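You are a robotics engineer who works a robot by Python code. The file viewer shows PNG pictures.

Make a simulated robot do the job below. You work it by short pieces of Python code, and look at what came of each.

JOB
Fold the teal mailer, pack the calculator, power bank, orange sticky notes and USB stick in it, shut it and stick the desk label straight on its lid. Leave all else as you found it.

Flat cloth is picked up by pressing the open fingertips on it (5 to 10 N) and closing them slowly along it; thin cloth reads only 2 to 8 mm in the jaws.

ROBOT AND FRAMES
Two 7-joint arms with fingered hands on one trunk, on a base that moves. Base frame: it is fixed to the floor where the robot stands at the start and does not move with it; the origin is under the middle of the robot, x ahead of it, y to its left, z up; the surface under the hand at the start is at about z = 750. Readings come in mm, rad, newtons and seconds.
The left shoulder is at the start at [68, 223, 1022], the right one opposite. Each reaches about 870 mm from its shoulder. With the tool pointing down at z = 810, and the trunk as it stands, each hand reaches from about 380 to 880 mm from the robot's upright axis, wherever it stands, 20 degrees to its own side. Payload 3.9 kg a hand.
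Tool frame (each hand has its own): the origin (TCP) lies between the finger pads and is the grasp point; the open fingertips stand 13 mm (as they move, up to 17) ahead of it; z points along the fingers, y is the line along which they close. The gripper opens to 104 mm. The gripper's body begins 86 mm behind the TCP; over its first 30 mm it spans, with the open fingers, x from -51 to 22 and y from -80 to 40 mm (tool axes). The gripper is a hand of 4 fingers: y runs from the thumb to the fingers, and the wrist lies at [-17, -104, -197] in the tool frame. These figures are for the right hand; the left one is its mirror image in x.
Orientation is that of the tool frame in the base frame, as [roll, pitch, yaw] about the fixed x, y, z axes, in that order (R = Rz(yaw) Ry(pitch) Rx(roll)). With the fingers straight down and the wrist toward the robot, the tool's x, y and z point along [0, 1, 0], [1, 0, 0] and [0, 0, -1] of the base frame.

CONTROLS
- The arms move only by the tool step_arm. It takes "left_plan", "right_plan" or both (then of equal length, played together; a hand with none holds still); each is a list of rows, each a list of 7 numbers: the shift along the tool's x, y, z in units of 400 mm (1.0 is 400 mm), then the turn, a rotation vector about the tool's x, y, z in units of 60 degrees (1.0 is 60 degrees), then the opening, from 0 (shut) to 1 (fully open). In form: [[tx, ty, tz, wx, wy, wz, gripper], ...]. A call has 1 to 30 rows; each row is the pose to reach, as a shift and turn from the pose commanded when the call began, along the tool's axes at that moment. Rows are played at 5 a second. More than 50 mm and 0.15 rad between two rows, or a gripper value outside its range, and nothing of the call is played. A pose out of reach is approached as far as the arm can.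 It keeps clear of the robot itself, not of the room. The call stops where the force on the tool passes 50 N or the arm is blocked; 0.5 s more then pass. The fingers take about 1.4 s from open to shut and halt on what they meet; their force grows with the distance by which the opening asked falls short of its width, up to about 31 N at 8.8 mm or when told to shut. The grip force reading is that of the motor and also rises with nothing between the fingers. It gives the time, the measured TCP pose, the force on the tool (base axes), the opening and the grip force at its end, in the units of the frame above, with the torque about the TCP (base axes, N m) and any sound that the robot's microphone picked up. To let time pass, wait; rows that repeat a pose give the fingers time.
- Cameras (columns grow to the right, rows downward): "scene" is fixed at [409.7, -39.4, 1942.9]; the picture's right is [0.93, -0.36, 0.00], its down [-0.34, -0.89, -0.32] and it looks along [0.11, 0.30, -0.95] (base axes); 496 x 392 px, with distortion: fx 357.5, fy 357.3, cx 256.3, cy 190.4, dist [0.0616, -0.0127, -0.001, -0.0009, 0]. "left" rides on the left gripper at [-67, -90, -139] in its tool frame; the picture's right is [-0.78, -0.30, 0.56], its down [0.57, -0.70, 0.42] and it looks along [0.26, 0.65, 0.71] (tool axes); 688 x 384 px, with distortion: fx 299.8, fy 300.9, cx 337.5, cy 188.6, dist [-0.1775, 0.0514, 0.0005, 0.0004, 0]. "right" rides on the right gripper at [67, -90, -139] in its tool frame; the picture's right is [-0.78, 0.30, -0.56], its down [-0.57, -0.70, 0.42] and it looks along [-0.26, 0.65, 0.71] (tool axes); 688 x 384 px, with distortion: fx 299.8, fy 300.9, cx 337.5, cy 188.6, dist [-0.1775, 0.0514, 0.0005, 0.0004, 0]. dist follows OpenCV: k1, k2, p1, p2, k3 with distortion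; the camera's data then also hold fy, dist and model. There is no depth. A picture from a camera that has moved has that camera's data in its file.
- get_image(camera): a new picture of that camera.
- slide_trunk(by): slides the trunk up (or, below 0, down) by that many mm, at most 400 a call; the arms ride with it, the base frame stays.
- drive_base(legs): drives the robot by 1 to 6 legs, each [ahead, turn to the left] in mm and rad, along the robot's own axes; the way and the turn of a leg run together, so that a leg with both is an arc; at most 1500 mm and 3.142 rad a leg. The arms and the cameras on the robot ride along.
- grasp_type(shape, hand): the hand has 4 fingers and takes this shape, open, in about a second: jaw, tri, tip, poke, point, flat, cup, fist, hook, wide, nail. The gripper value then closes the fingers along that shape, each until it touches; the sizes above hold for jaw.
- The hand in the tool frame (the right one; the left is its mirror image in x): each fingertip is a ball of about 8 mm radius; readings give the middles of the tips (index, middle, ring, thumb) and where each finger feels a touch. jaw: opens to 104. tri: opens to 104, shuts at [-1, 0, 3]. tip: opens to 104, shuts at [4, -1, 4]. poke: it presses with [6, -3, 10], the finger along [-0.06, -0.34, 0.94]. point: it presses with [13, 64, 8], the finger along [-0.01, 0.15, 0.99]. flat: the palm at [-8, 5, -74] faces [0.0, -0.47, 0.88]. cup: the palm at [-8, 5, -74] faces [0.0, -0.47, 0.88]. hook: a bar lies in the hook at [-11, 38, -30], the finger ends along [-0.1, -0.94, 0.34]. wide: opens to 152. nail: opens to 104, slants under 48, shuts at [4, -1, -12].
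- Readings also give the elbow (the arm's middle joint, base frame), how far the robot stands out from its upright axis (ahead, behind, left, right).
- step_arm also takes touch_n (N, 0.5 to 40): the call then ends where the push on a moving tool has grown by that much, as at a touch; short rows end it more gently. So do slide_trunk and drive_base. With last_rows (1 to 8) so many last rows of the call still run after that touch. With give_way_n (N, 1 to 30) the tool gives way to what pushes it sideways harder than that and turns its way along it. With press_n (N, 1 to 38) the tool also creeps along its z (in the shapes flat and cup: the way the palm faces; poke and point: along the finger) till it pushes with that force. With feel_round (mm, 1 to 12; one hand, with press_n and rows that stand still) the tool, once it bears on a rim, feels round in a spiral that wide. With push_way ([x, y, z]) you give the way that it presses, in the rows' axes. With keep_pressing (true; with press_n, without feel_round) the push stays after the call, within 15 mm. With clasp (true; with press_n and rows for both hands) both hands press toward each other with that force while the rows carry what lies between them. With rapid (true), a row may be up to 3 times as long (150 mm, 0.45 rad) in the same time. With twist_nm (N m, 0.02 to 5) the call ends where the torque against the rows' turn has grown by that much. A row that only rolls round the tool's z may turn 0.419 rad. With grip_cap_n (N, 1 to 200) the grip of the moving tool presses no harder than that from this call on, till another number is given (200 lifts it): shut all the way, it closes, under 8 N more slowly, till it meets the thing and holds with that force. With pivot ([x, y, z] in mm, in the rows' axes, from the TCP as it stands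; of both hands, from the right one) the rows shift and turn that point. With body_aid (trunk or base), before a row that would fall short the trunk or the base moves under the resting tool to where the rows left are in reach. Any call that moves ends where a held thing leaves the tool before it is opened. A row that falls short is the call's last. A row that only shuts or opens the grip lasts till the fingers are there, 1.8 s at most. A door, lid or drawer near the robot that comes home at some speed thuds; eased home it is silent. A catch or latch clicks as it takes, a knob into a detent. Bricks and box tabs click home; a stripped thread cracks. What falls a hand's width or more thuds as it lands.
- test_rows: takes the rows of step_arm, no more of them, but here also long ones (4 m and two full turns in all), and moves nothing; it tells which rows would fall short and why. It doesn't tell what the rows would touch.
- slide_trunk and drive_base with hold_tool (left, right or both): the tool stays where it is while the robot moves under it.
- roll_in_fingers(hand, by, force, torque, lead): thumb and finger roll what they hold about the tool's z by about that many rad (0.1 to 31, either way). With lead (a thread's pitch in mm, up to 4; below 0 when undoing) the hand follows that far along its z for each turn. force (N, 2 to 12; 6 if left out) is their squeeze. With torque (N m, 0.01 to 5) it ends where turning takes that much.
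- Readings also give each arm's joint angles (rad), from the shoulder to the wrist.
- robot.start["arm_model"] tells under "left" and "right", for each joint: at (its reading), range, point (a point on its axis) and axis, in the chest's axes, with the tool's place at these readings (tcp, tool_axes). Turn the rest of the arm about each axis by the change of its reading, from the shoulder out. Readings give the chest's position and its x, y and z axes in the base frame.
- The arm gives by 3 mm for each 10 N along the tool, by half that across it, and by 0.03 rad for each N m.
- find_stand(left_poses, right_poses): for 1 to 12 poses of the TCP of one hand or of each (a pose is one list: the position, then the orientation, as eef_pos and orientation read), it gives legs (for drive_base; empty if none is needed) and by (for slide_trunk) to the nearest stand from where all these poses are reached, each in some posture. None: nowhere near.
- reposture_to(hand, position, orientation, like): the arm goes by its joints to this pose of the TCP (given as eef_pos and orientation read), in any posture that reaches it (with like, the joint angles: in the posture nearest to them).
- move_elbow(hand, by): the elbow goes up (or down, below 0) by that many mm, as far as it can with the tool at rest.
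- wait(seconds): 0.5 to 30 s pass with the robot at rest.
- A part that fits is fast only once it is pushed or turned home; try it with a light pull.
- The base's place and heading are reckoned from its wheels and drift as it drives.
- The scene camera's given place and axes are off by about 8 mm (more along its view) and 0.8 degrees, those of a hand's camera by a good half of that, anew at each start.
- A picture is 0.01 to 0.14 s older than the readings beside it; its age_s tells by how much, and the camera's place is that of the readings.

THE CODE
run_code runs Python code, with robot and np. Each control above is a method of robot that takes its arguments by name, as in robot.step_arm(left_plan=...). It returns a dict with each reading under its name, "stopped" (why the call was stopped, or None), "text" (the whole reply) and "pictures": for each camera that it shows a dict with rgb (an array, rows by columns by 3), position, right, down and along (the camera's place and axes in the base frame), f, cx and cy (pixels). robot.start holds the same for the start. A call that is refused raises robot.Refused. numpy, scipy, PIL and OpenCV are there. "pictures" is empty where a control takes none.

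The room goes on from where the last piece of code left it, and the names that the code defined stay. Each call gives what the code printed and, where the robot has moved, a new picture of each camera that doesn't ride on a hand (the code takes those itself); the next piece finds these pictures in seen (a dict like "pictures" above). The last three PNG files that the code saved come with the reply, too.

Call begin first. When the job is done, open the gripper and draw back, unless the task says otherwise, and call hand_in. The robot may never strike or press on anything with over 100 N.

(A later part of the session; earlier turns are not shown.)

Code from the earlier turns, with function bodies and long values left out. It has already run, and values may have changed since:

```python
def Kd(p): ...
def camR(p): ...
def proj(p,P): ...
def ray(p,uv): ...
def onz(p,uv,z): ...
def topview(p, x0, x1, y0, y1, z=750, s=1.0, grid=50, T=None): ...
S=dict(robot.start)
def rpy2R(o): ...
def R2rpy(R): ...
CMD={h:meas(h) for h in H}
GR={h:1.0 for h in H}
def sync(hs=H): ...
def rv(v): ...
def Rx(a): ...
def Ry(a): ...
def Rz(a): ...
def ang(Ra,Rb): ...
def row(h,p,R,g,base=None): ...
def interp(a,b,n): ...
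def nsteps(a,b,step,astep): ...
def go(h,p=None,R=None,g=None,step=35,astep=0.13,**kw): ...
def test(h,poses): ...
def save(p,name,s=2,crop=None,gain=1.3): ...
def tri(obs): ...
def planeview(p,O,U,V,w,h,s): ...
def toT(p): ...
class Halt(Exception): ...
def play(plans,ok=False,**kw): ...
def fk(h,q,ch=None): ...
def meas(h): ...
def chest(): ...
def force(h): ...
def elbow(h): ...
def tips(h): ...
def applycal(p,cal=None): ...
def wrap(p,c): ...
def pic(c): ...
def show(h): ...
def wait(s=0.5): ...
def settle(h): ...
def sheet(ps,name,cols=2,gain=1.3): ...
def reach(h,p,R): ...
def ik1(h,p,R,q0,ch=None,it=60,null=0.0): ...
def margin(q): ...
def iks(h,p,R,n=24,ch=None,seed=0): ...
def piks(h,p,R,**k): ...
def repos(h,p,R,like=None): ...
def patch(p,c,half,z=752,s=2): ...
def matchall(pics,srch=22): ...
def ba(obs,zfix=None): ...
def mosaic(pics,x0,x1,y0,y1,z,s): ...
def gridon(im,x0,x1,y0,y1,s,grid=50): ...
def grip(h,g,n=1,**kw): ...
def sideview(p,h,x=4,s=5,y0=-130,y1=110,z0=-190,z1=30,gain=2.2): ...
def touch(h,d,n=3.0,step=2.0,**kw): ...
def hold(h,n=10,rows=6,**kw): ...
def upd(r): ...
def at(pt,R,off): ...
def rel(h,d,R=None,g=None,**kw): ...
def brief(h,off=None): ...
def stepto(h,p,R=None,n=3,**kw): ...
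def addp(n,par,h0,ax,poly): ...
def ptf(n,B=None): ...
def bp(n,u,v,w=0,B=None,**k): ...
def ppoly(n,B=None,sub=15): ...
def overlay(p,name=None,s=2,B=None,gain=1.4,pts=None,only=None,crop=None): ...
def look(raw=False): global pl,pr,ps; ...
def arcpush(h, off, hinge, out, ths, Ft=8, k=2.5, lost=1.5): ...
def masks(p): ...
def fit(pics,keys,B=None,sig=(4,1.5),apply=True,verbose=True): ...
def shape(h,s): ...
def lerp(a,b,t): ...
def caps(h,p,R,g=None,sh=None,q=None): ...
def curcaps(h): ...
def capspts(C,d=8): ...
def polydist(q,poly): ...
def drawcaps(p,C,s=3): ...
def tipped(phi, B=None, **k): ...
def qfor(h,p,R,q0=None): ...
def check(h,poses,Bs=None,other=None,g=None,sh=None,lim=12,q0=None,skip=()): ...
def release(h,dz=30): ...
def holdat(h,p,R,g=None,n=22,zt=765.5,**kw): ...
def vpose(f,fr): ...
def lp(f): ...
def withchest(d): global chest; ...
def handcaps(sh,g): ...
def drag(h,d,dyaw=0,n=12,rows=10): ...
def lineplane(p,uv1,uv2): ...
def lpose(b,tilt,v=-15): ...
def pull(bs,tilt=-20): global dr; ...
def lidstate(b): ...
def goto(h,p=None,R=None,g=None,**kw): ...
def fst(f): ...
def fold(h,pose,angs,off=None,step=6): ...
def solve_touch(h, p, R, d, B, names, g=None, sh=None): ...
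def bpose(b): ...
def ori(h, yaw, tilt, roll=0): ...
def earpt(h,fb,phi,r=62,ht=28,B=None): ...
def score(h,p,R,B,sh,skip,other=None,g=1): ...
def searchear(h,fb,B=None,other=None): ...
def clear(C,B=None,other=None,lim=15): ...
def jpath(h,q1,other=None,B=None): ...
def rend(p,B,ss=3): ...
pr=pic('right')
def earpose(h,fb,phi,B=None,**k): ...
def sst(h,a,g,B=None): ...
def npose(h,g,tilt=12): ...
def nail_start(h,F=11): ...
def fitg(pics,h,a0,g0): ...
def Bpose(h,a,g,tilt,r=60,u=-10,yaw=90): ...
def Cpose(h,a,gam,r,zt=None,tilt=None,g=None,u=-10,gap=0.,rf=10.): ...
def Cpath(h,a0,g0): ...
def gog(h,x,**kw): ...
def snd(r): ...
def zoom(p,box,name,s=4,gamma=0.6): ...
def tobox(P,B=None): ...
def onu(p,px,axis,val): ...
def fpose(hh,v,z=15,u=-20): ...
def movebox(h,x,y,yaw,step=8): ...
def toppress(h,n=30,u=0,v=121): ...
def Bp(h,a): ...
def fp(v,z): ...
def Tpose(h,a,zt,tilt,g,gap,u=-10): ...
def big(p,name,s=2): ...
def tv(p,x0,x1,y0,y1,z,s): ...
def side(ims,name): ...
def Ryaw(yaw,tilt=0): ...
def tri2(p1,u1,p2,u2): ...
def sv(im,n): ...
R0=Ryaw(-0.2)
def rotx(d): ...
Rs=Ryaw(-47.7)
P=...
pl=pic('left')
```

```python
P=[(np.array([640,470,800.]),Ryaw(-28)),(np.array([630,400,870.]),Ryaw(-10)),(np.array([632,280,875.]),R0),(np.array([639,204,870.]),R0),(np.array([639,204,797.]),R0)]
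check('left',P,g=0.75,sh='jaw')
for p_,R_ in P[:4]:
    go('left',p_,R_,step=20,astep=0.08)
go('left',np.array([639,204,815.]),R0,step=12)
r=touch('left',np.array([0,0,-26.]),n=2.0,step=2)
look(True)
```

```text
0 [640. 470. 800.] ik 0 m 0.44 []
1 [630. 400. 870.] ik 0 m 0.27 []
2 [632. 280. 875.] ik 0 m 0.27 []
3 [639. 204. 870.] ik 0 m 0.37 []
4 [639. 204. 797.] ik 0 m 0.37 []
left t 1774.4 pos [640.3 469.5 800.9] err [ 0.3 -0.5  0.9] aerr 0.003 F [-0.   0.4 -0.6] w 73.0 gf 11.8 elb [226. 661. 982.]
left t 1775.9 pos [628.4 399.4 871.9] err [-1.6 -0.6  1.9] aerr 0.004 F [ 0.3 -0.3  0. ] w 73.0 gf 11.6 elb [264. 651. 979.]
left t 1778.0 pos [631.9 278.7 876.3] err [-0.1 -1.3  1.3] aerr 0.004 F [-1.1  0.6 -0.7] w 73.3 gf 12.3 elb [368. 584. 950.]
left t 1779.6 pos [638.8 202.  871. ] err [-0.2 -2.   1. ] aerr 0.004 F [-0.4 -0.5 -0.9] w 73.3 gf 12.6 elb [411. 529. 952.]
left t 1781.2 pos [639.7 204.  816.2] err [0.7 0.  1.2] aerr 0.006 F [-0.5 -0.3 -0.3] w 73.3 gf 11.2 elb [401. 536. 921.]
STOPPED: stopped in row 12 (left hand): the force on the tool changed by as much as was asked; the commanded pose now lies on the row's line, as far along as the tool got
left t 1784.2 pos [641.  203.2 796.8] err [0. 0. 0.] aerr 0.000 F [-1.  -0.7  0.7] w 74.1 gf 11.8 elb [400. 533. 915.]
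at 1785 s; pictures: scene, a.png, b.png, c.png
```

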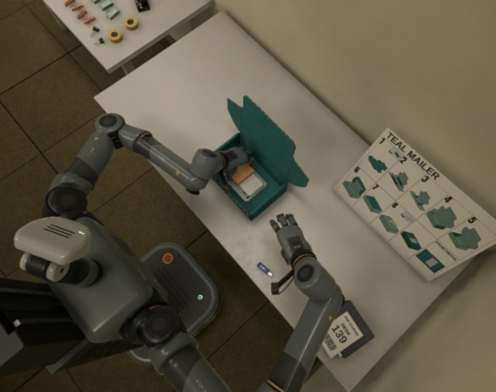

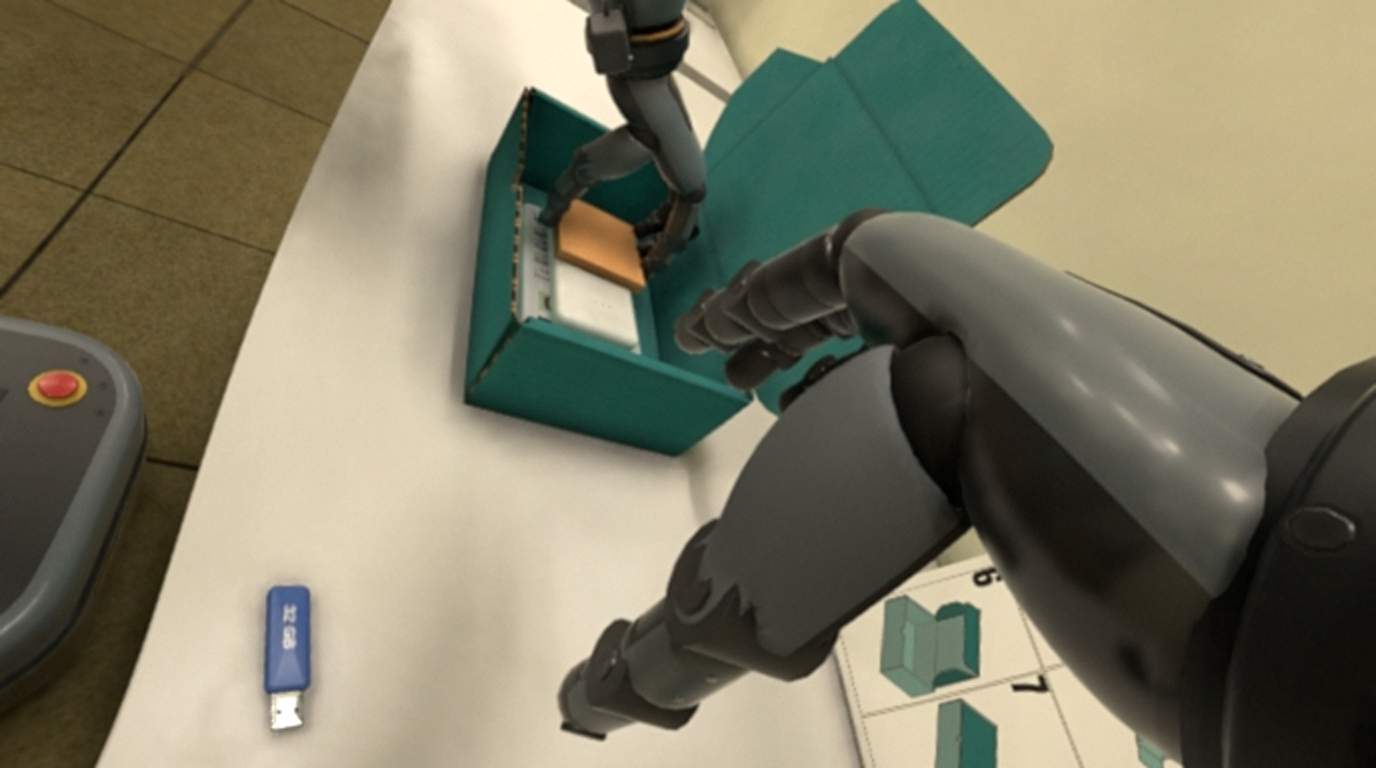

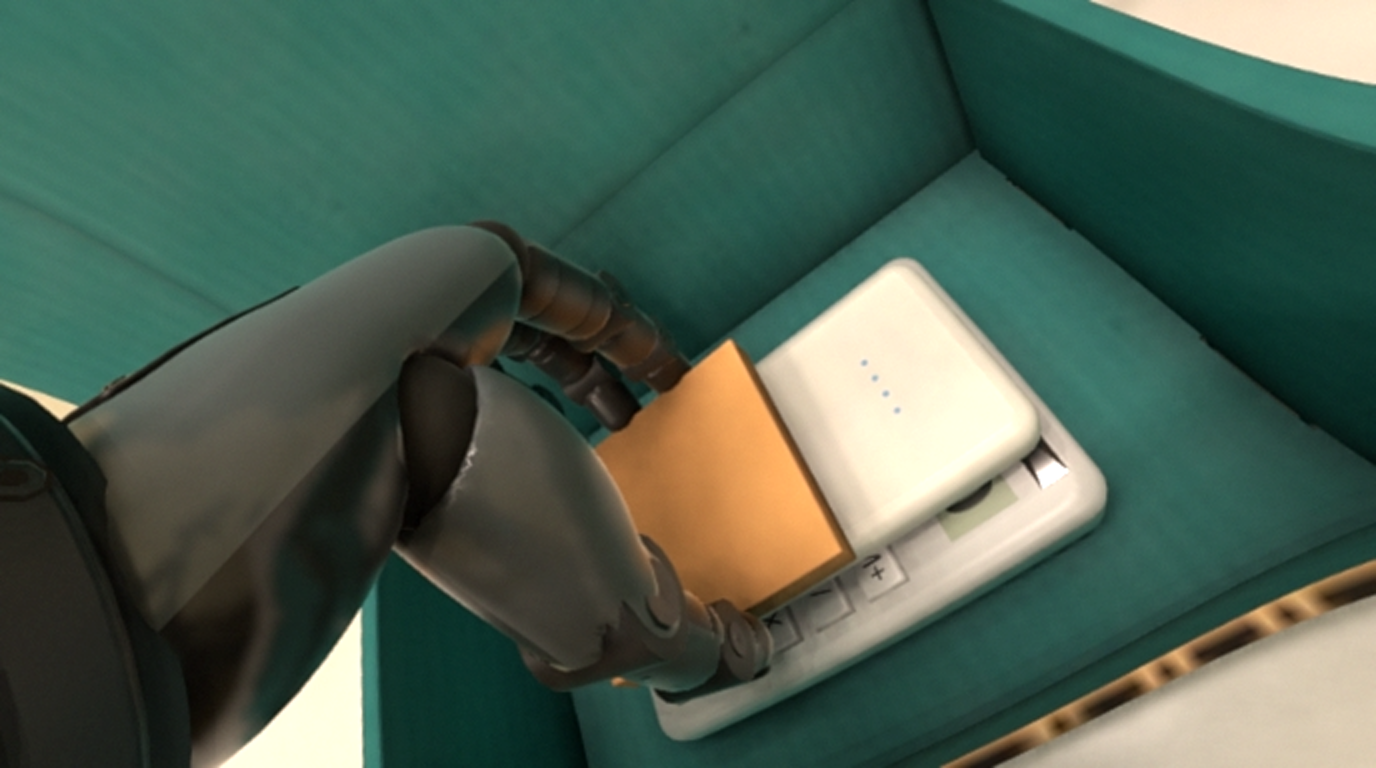

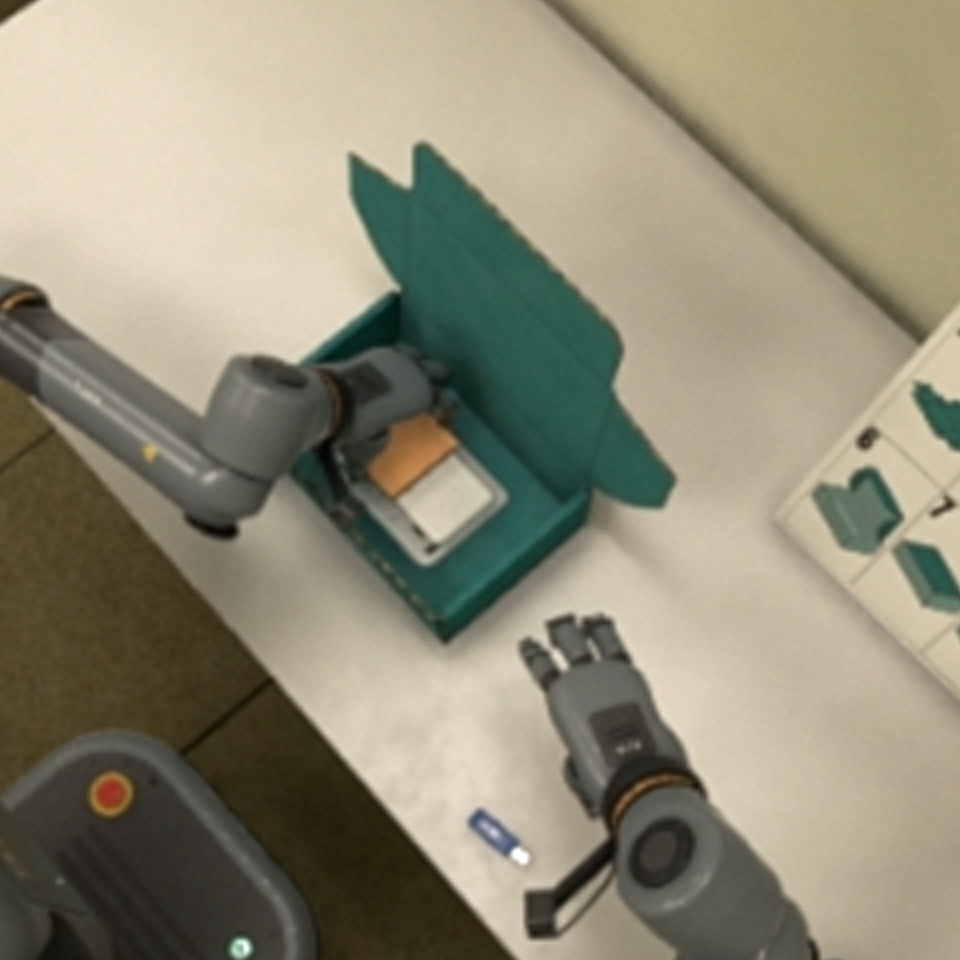

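```python
grip('left',0.88,4)
p,R=CMD['left']
go('left',p+np.array([0,0,25.]),R,step=8)
go('left',np.array([634,210,900.]),R0,step=20)
go('left',np.array([620,330,930.]),Ryaw(-30))
go('left',np.array([570,430,930.]),Ryaw(-65,10),g=1)
look()
sv(tv(pr,430,530,-160,-40,757,8),'c.png')
```

```text
left t 1788.5 pos [640.  204.2 797. ] err [-1.   1.   0.2] aerr 0.007 F [-0.5 -0.4  0. ] w 90.7 gf 0.1 elb [400. 537. 914.]
left t 1789.7 pos [639.3 202.8 820.9] err [-1.7 -0.3 -0.9] aerr 0.007 F [-0.3 -0.3  0. ] w 90.7 gf 0.0 elb [405. 532. 925.]
left t 1791.0 pos [630.  210.  899.7] err [-4.  -0.  -0.3] aerr 0.004 F [-0.1 -1.1  0.5] w 90.7 gf 0.0 elb [413. 528. 954.]
left t 1792.6 pos [617.7 329.  929.7] err [-2.3 -1.  -0.3] aerr 0.007 F [ 0.4  0.9 -0.2] w 90.7 gf 0.0 elb [318. 621. 961.]
left t 1794.1 pos [567.4 430.1 928.7] err [-2.6  0.1 -1.3] aerr 0.012 F [-0.2  0.6  0. ] w 99.2 gf 0.1 elb [233. 653. 924.]
at 1795 s; pictures: scene, a.png, b.png, c.png
```

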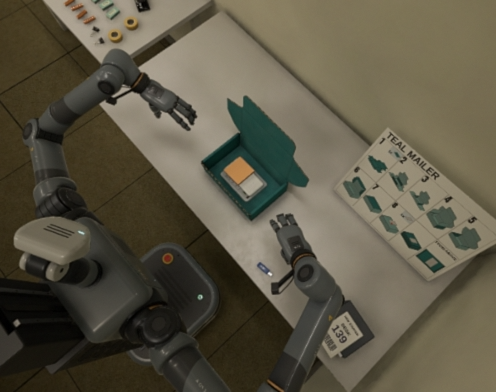

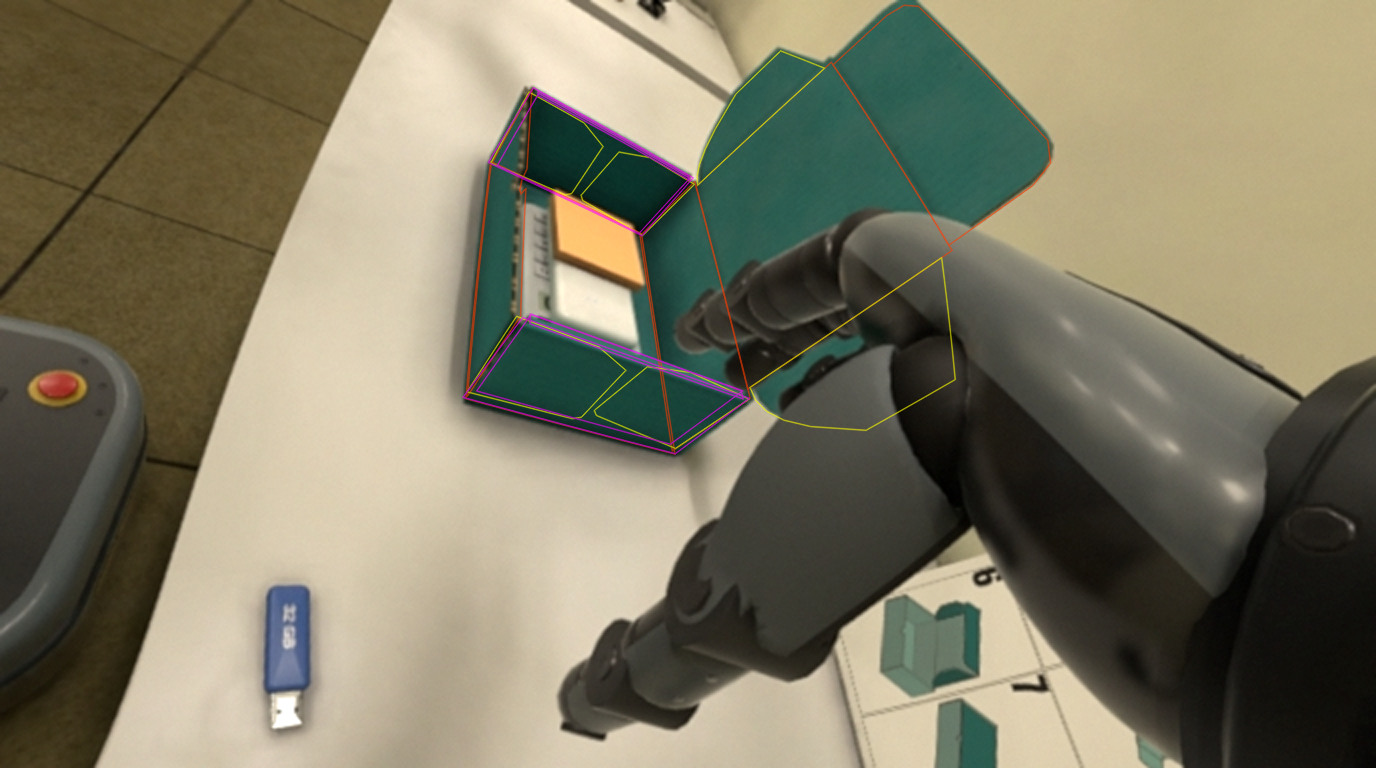

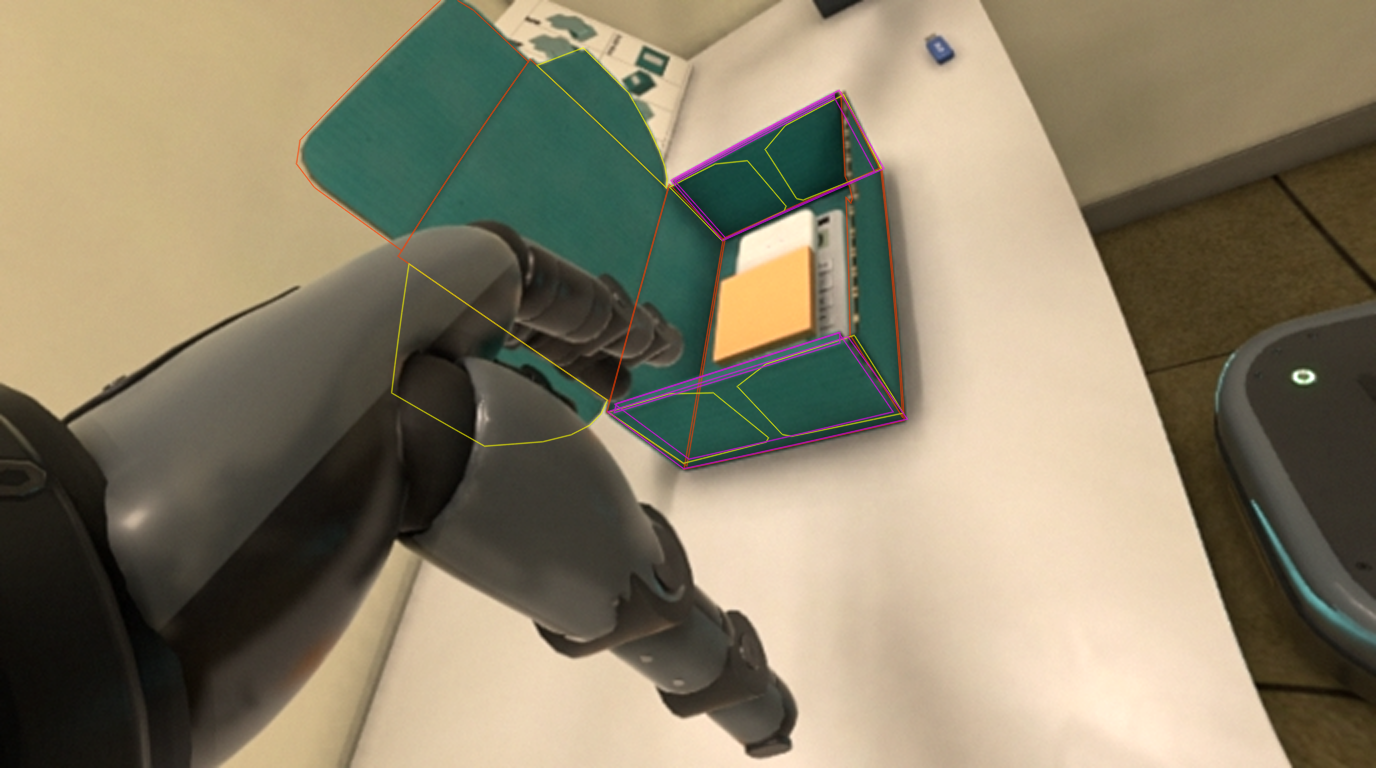

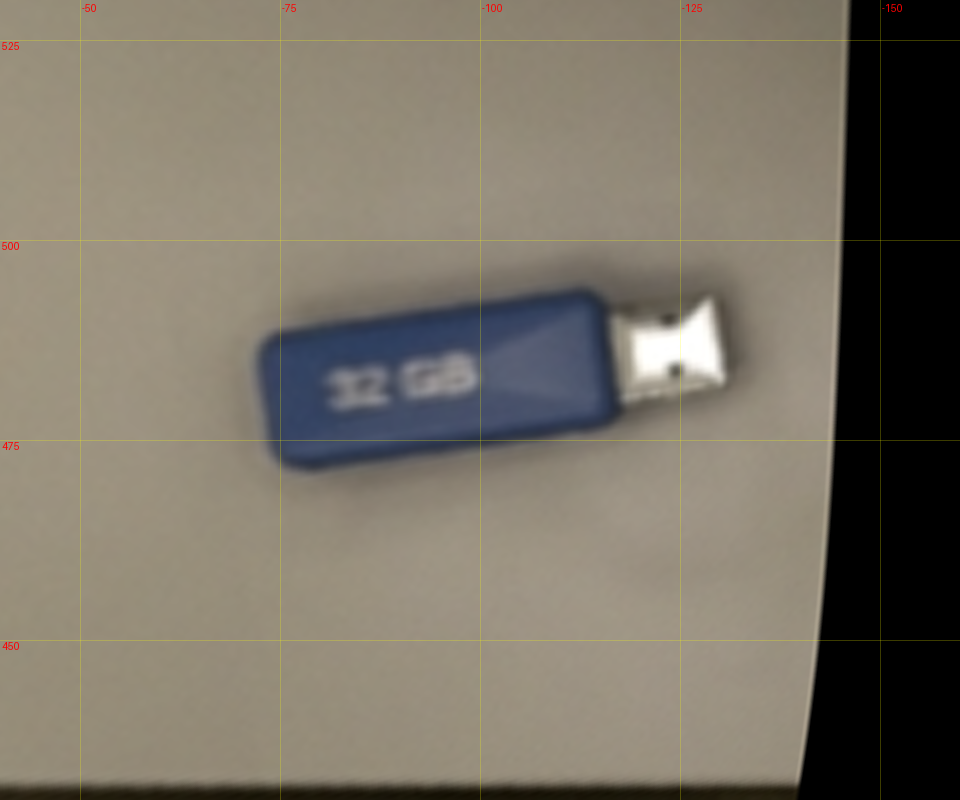

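```python
print(np.round(S['right_joint angles'],2))
for dx in [0,-100,-180]:
    withchest(np.array([dx,0,0.]))
    print('x_r',round(chest()[0][0]),'pick'); piks('right',np.array([483,-98,756.]),Ryaw(7.3,0))
    print('place 90'); piks('right',np.array([640,138,790.]),Ryaw(85,0))
withchest(np.zeros(3))
```

```text
[ 1.36  1.93 -1.33  1.92 -0.57  1.01  2.07]
x_r 82 pick
[-0.61  1.58  0.55  2.38 -1.94  0.96 -2.48] m 0.13 elb [ 131. -357.  997.] wr [ 382. -128.  952.]
[ 0.73  2.13 -0.9   2.46 -1.83  0.62 -2.3 ] m 0.06 elb [ 153. -324. 1116.] wr [ 382. -128.  953.]
place 90
[ 1.55  1.01 -1.62  1.49 -0.81  0.87  2.15] m 0.85 elb [ 418. -217. 1041.] wr [648.  33. 986.]
[ 1.    0.81 -0.76  1.81  1.58 -1.29 -0.42] m 0.70 elb [ 409. -214.  905.] wr [648.  33. 987.]
[ 2.36  0.52 -2.56  1.5  -2.62 -0.75 -1.58] m 0.01 elb [ 389.  -45. 1202.] wr [648.  33. 987.]
x_r -18 pick
[ 0.66  1.72 -0.73  2.11 -1.86  0.86 -2.46] m 0.40 elb [ 130. -346. 1031.] wr [ 382. -128.  952.]
[ 1.17  1.77 -1.29  2.13 -1.85  0.77 -2.42] m 0.39 elb [ 135. -339. 1060.] wr [ 382. -128.  953.]
[-0.6   2.22  0.27  2.35  0.88 -0.54  1.4 ] m 0.16 elb [ 132. -302. 1128.] wr [ 382. -128.  953.]
[ 0.11  0.6  -0.08  2.36  0.5  -1.66  0.4 ] m 0.16 elb [ 120. -226.  742.] wr [ 382. -128.  953.]
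[ 0.09  1.2  -0.21  2.4   0.79 -1.3   0.78] m 0.12 elb [ 109. -333.  870.] wr [ 382. -128.  953.]
place 90
[ 1.5   0.71 -1.53  0.91 -0.76  1.09  1.94] m 0.87 elb [ 354. -146. 1004.] wr [648.  33. 986.]
[ 1.23  0.62 -0.85  1.26  1.68 -1.3  -0.7 ] m 0.70 elb [ 349. -149.  940.] wr [648.  33. 987.]
[ 1.11 -0.17  0.32  1.12  0.43 -1.88 -1.06] m 0.13 elb [320.  29. 864.] wr [648.  33. 987.]
[ 1.91 -0.36  2.25  1.24  2.02  1.63  1.14] m 0.04 elb [ 307.  116. 1017.] wr [648.  33. 987.]
[ 2.09  0.38 -2.54  0.94 -2.73 -1.   -1.46] m 0.03 elb [ 337.  -25. 1126.] wr [648.  33. 987.]
x_r -98 pick
[ 1.33  1.55 -1.44  1.82 -1.77  0.77 -2.54] m 0.46 elb [ 116. -322. 1048.] wr [ 382. -128.  952.]
[ 0.33  0.55 -0.12  2.06  0.49 -1.61  0.34] m 0.40 elb [ 104. -206.  754.] wr [ 382. -128.  953.]
[ 0.41  1.13 -0.42  2.12  0.82 -1.27  0.72] m 0.40 elb [  95. -314.  872.] wr [ 382. -128.  953.]
[-0.88  2.46  0.53  2.04  1.08 -0.4   1.33] m 0.11 elb [ 113. -259. 1139.] wr [ 382. -128.  953.]
place 90
at 1795 s; pictures: none, as the robot has not moved
```

```python
print(np.round(S['left_joint angles'],2))
for dx in [0,-60,60]:
    withchest(np.array([dx,0,0.]))
    for yaw in [7.3,-172.7]:
        print('x_r',round(chest()[0][0]),yaw); piks('left',np.array([483,-98,756.]),Ryaw(yaw,0))
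withchest(np.zeros(3))
```

```text
[ 0.35  1.29  0.22  2.05  1.98 -1.44 -0.44]
x_r 82 7.3
[ 1.87 -0.   -1.56  1.66  1.18 -1.55  2.2 ] m 0.40 elb [ 425.  242. 1045.] wr [377. -95. 953.]
[ 2.13 -0.04 -1.66  1.27 -1.64  1.32 -1.25] m 0.36 elb [ 392.  213. 1102.] wr [377. -95. 953.]
x_r 82 -172.7
[ 1.67 -0.28 -1.09  0.67  2.02 -1.74 -1.72] m 0.12 elb [398. 193. 980.] wr [ 589. -101.  953.]
[ 1.81 -0.35 -2.14  0.29 -0.12  1.72  0.94] m 0.05 elb [385. 178. 977.] wr [ 589. -101.  953.]
x_r 22 7.3
[ 1.78  0.   -1.55  1.5   1.1  -1.52  2.03] m 0.40 elb [ 373.  251. 1021.] wr [377. -95. 953.]
[ 2.05 -0.04 -1.67  1.11 -1.68  1.29 -1.41] m 0.36 elb [ 345.  221. 1082.] wr [377. -95. 953.]
x_r 22 -172.7
x_r 142 7.3
[ 1.99 -0.04 -1.56  1.77  1.29 -1.55  2.36] m 0.36 elb [ 470.  224. 1071.] wr [377. -95. 953.]
[ 2.22 -0.07 -1.62  1.38 -1.6   1.35 -1.11] m 0.33 elb [ 435.  200. 1117.] wr [377. -95. 953.]
[ 1.46 -0.14 -1.38  1.72  0.81 -1.94  2.13] m 0.06 elb [479. 241. 929.] wr [377. -95. 953.]
x_r 142 -172.7
[ 1.59 -0.12 -1.16  1.11  2.07 -1.59 -1.49] m 0.28 elb [484. 234. 972.] wr [ 589. -101.  953.]
[ 1.78 -0.13 -1.69  0.79 -0.55  1.5   1.18] m 0.27 elb [ 477.  221. 1005.] wr [ 589. -101.  953.]
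at 1795 s; pictures: none, as the robot has not moved
```

```python
Rr=ori('right',75,10)
check('right',[(np.array([620,-130,950.]),Rr),(np.array([680,-170,960.]),Rr)],other=curcaps('left'))
go('right',np.array([680,-170,960.]),Rr)
shape('left','nail')
Ru=Ryaw(7.3)
P=[(np.array([560,300,930.]),Ryaw(-50)),(np.array([560,150,930.]),Ryaw(-35)),(np.array([530,0,900.]),Ryaw(-10)),(np.array([500,-80,850.]),Ru),(np.array([483,-98,760.]),Ru)]
check('left',P,g=0.3,sh='jaw',other=curcaps('right'),lim=30)
```

```text
0 [ 620. -130.  950.] ik 0 m 0.71 []
1 [ 680. -170.  960.] ik 0 m 0.54 []
right t 1798.1 pos [ 679.7 -169.2  961.5] err [-0.3  0.8  1.5] aerr 0.007 F [ 0.2 -0.5 -0.4] w 95.8 gf 0.1 elb [ 324. -306. 1057.]
0 [560. 300. 930.] ik 0 m 0.22 []
1 [560. 150. 930.] ik 0 m 0.24 []
2 [530.   0. 900.] ik 0 m 0.46 []
3 [500. -80. 850.] ik 0 m 0.44 []
4 [483. -98. 760.] ik 0 m 0.41 [(-4, 'index2', 'table'), (-4, 'middle2', 'table'), (-2, 'thumb2', 'table'), (0, 'ring2', 'table'), (7, 'index1', 'table'), (7, 'middle1', 'table'), (11, 'ring1', 'table')]
at 1799 s; pictures: scene
```

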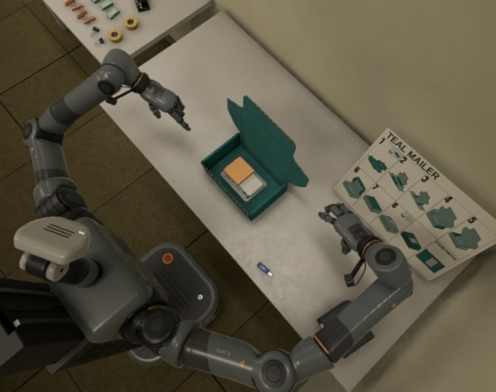

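```python
for p_,R_ in P[:3]:
    go('left',p_,R_,g=0.3)
go('left',np.array([483,-85,800.]),Ru,g=0.3)
grip('left',0.3,2)
print(S['left_fingertips'],S['left_grip_width'])
pl=pic('left'); big(pl,'b.png')
sv(tv(pl,430,530,-160,-40,757,8),'c.png')
```

```text
left t 1802.4 pos [557.7 300.  930.4] err [-2.3 -0.   0.4] aerr 0.009 F [ 0.3 -0.5  1. ] w 38.3 gf 0.1 elb [298. 637. 969.]
left t 1804.1 pos [558. 150. 928.] err [-2. -0. -2.] aerr 0.011 F [ 0.5  0.6 -0.2] w 31.2 gf 0.1 elb [408. 538. 978.]
left t 1805.8 pos [531.5   0.7 897.3] err [ 1.5  0.7 -2.7] aerr 0.012 F [-0.1  0.7 -0.7] w 31.2 gf 0.1 elb [ 464.  371. 1008.]
left t 1807.3 pos [484.  -87.  795.9] err [ 1.  -2.  -4.1] aerr 0.009 F [-0.1 -0.1  0.2] w 31.2 gf 0.1 elb [ 436.  260. 1035.]
left t 1807.9 pos [483.9 -87.4 796.1] err [ 0.9 -2.4 -3.9] aerr 0.009 F [-0.6 -0.5  0.2] w 31.2 gf 0.1 elb [ 438.  265. 1031.]
[[-9.4, 21.9, -12.2], [11.4, -3.6, -44.5], [29.5, -7.1, -54.1], [-0.8, -24.9, -13.0]] 31.2
at 1808 s; pictures: scene, b.png, c.png
```

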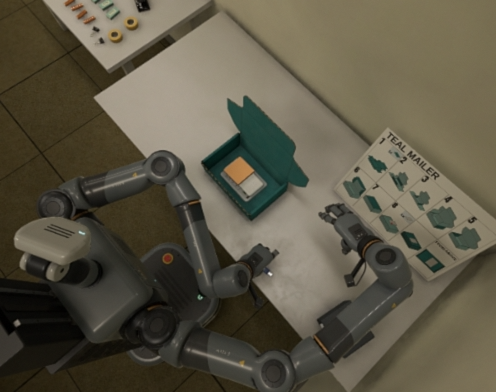

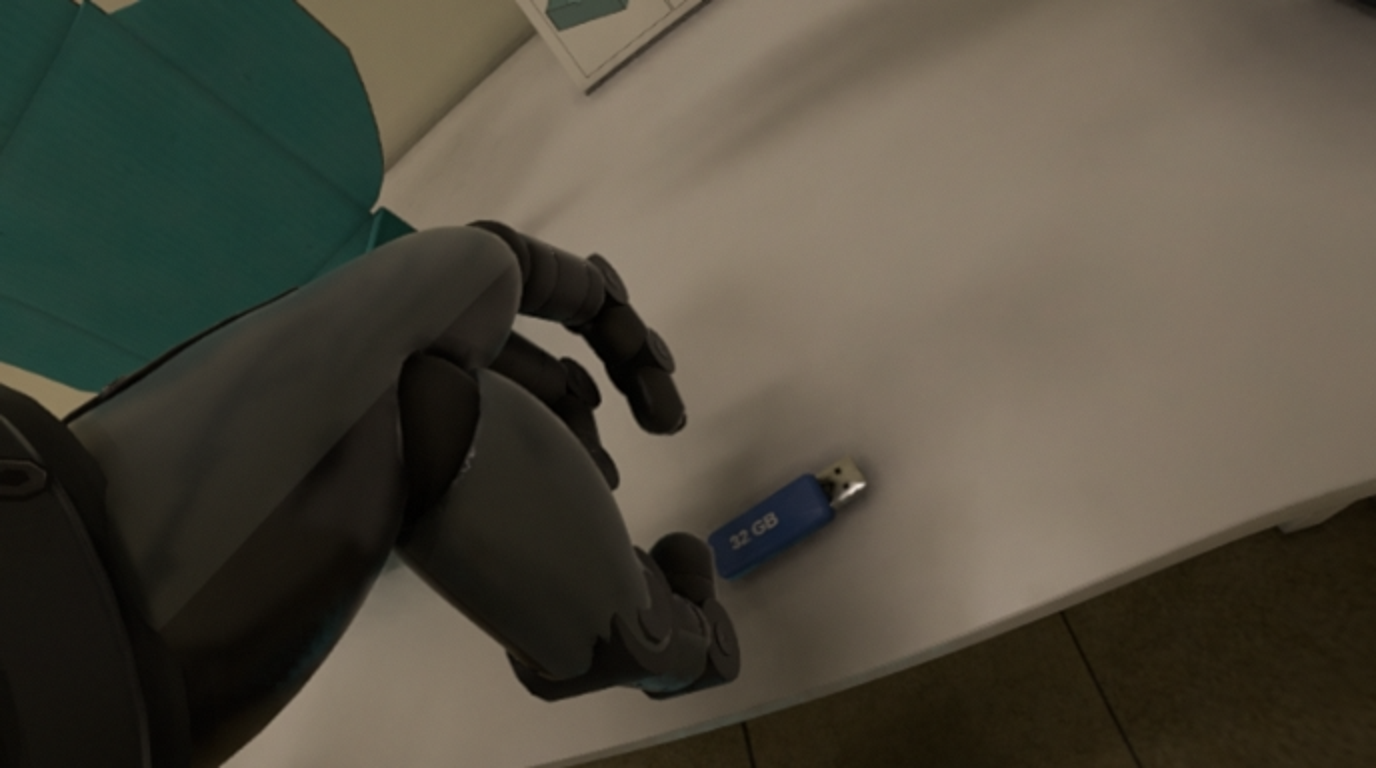

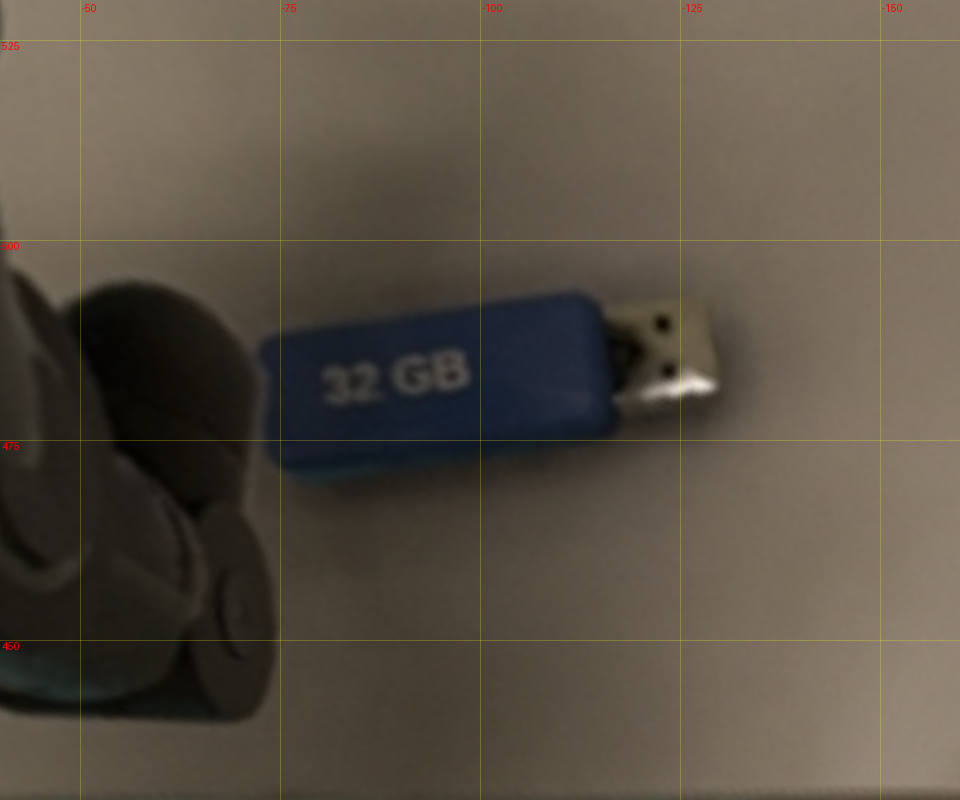

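```python
sync()
go('left',np.array([483.9,-91.8,765.]),Ru,g=0.3,step=10)
print(tips('left')[[0,3]])
go('left',np.array([483.9,-91.8,753.]),Ru,g=0.3,step=4)
print(tips('left')[[0,3]])
r=hold('left',3,8)
print(tips('left')[[0,3]],force('left'))
pl=pic('left'); big(pl,'b.png')
```

```text
left t 1811.3 pos [483.8 -90.  767.2] err [-0.1  1.8  2.2] aerr 0.006 F [-0.2 -0.2 -0.4] w 31.2 gf 0.1 elb [ 435.  255. 1018.]
[[506.7   -96.685 779.388]
 [459.191 -94.01  780.156]]
left t 1812.3 pos [483.4 -91.4 755.3] err [-0.5  0.4  2.3] aerr 0.006 F [-0.4 -0.3  0. ] w 31.2 gf 0.2 elb [ 433.  251. 1016.]
[[506.296 -98.054 767.488]
 [458.79  -95.332 768.256]]
left t 1814.3 pos [484.5 -90.6 746.8] err [0. 0. 0.] aerr 0.000 F [0.  0.3 0.3] w 31.2 gf 0.1 elb [ 433.  253. 1013.]
  touch [[-12.1, 16.8, -4.0], None, None, None]
[[507.337 -97.269 758.988]
 [459.831 -94.546 759.756]] [0.011 0.316 0.3  ]
at 1814 s; pictures: scene, b.png
```

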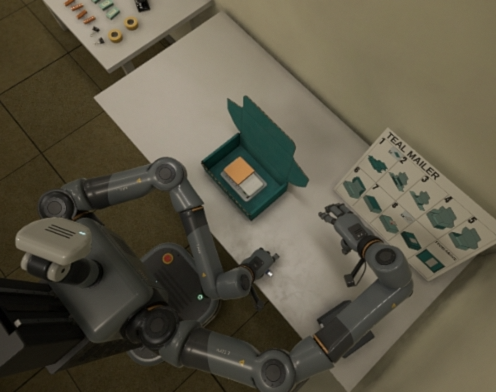

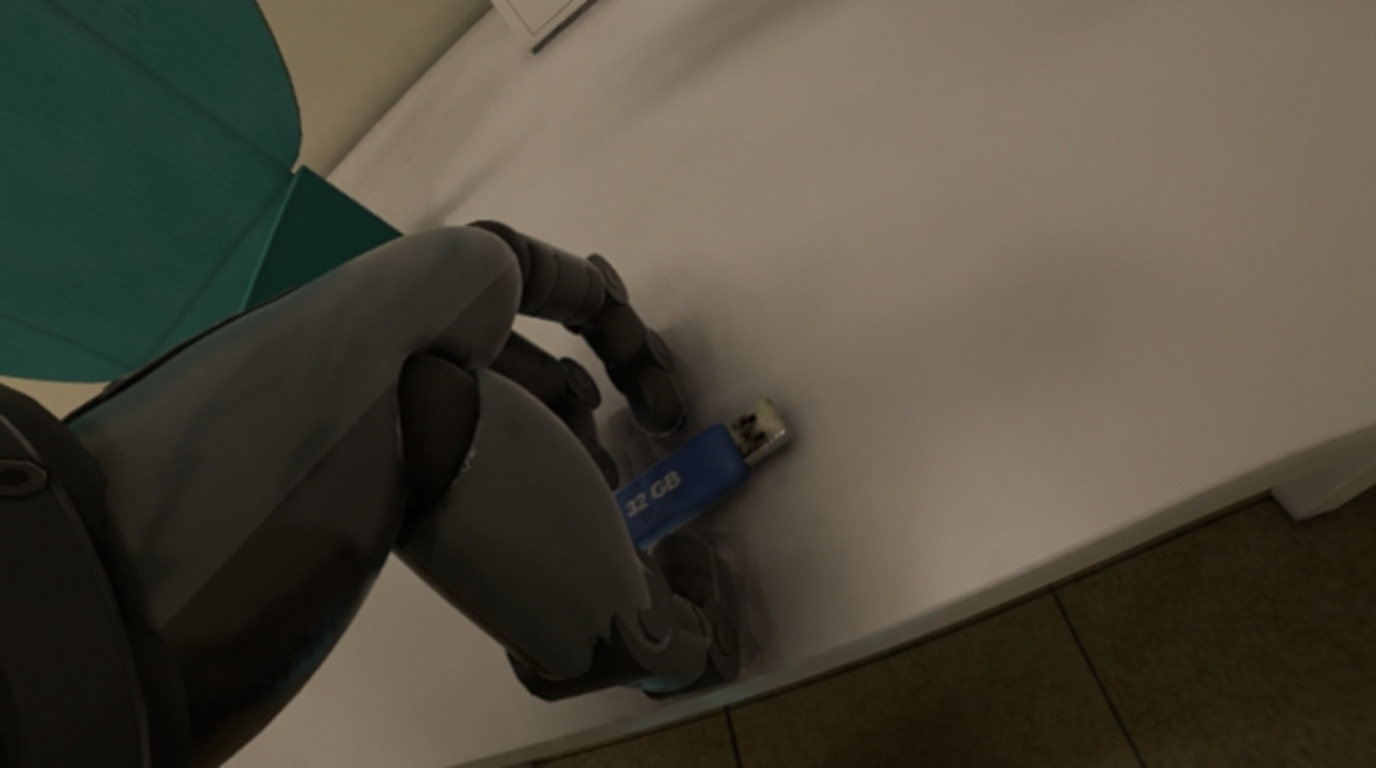

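```python
r=robot.step_arm(left_plan=[[0,0,0,0,0,0,0]]*6,grip_cap_n=6,press_n=3); upd(r); GR['left']=0.0; sync()
print(r['stopped'],S['left_grip_width'],S['left_gripper_force'],meas('left')[0],S['left_fingertips'])
print([l for l in S['text'].split('\n') if 'left_touch' in l])
p,R=CMD['left']
go('left',p+np.array([0,0,20.]),R,step=6)
upd(robot.wait(seconds=0.6)); print(S['left_grip_width'],S['left_gripper_force'])
print([l for l in S['text'].split('\n') if 'left_touch' in l])
pl=pic('left'); big(pl,'b.png')
```

```text
None 14.3 6.4 [483.808 -90.889 746.1  ] [[-8.6, 12.4, -12.1], [11.3, -3.2, -50.4], [29.8, -7.2, -60.6], [-0.9, -17.9, -14.4]]
['left_touch: [[-8.0, 8.1, -10.4], -, -, [-2.0, -10.8, -11.7]]']
left t 1819.5 pos [484.6 -92.5 764.2] err [ 0.8 -1.6 -1.9] aerr 0.002 F [-0.7 -0.1  0.1] w 13.2 gf 5.8 elb [ 435.  254. 1020.]
13.2 6.5
['left_touch: [[-7.2, 5.4, -11.8], -, -, [-0.6, -10.9, -12.6]]']
at 1821 s; pictures: scene, b.png
```

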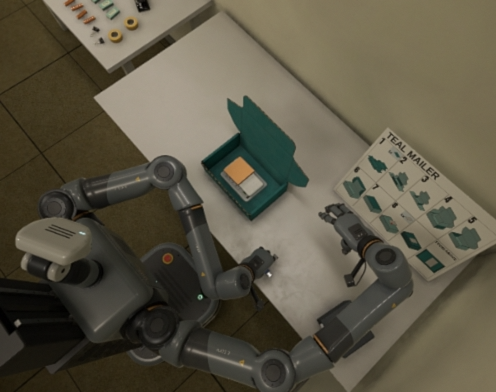

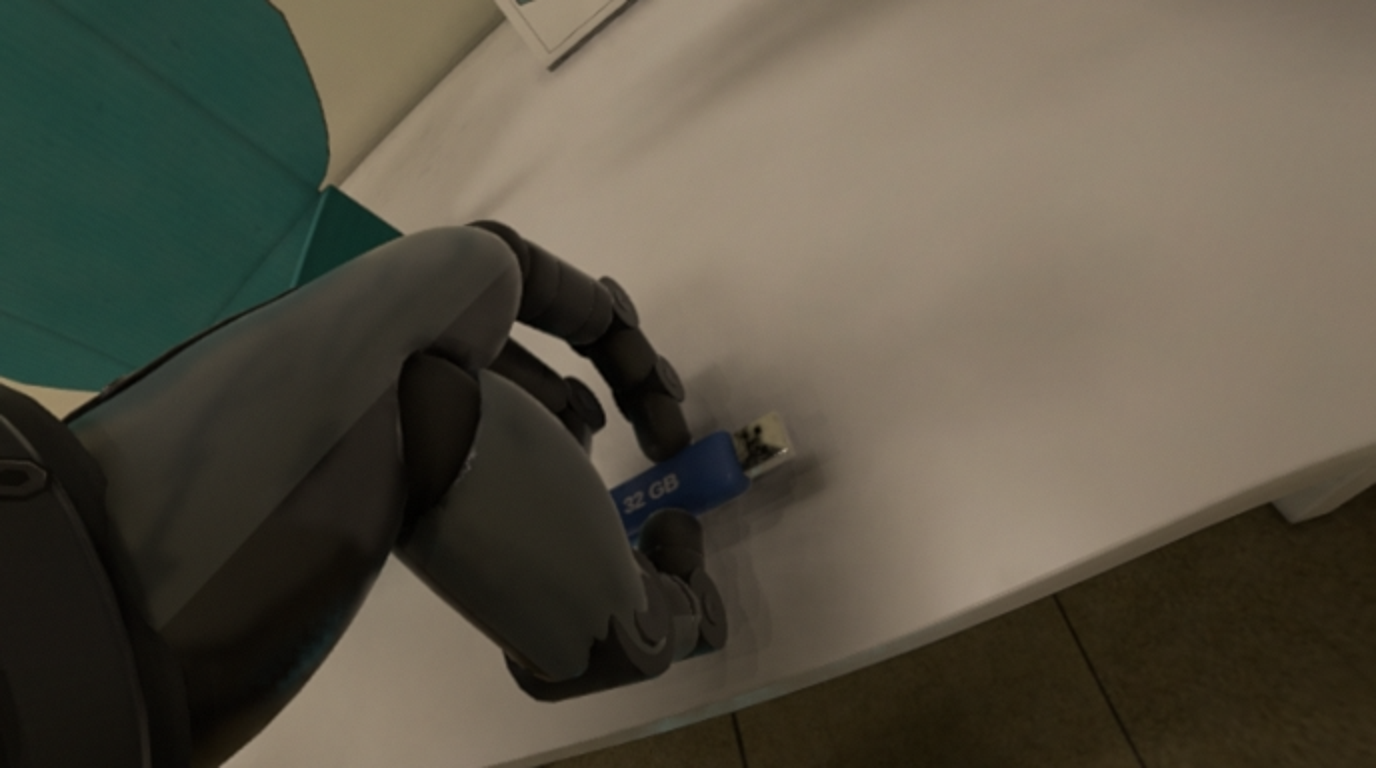

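```python
Rv=Ryaw(-70)
tgt=np.array([639,140,0])-Rv@np.array([-5,-2.5,0])
P=[(np.array([540,-40,800.]),Ru),(np.array([590,0,865.]),Ryaw(-10)),(np.array([625,120,870.]),Ryaw(-45)),(tgt+np.array([0,0,850.]),Rv),(tgt+np.array([0,0,781.]),Rv)]
check('left',P,g=0.15,sh='jaw',other=curcaps('right'),lim=15)
for p_,R_ in P[:4]:
    go('left',p_,R_,step=20,astep=0.08)
go('left',tgt+np.array([0,0,800.]),Rv,step=12)
look(True)
```

```text
0 [540. -40. 800.] ik 0 m 0.47 []
1 [590.   0. 865.] ik 0 m 0.64 []
2 [625. 120. 870.] ik 0 m 0.47 []
3 [645. 139. 850.] ik 0 m 0.67 []
4 [645. 139. 781.] ik 0 m 0.65 []
left t 1824.0 pos [539.3 -39.3 798.5] err [-0.7  0.7 -1.5] aerr 0.006 F [ 0.6  0.6 -0.5] w 13.2 gf 5.5 elb [ 454.  312. 1039.]
left t 1825.5 pos [588.5  -0.8 863.1] err [-1.5 -0.8 -1.9] aerr 0.008 F [-0.3 -0.8  0. ] w 13.2 gf 5.6 elb [ 454.  385. 1062.]
left t 1827.5 pos [624.5 120.2 869.1] err [-0.5  0.2 -0.9] aerr 0.002 F [0.1 0.2 0.5] w 13.4 gf 6.1 elb [ 412.  524. 1048.]
left t 1829.3 pos [643.3 140.3 848.1] err [-1.3  0.9 -1.9] aerr 0.004 F [-0.5 -0.1  0.1] w 13.4 gf 6.4 elb [ 413.  527. 1023.]
left t 1830.8 pos [644.2 140.4 798.1] err [-0.4  1.  -1.9] aerr 0.004 F [0.8 0.  1.1] w 13.4 gf 6.2 elb [ 415.  527. 1005.]
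at 1831 s; pictures: scene, a.png, b.png, c.png
```

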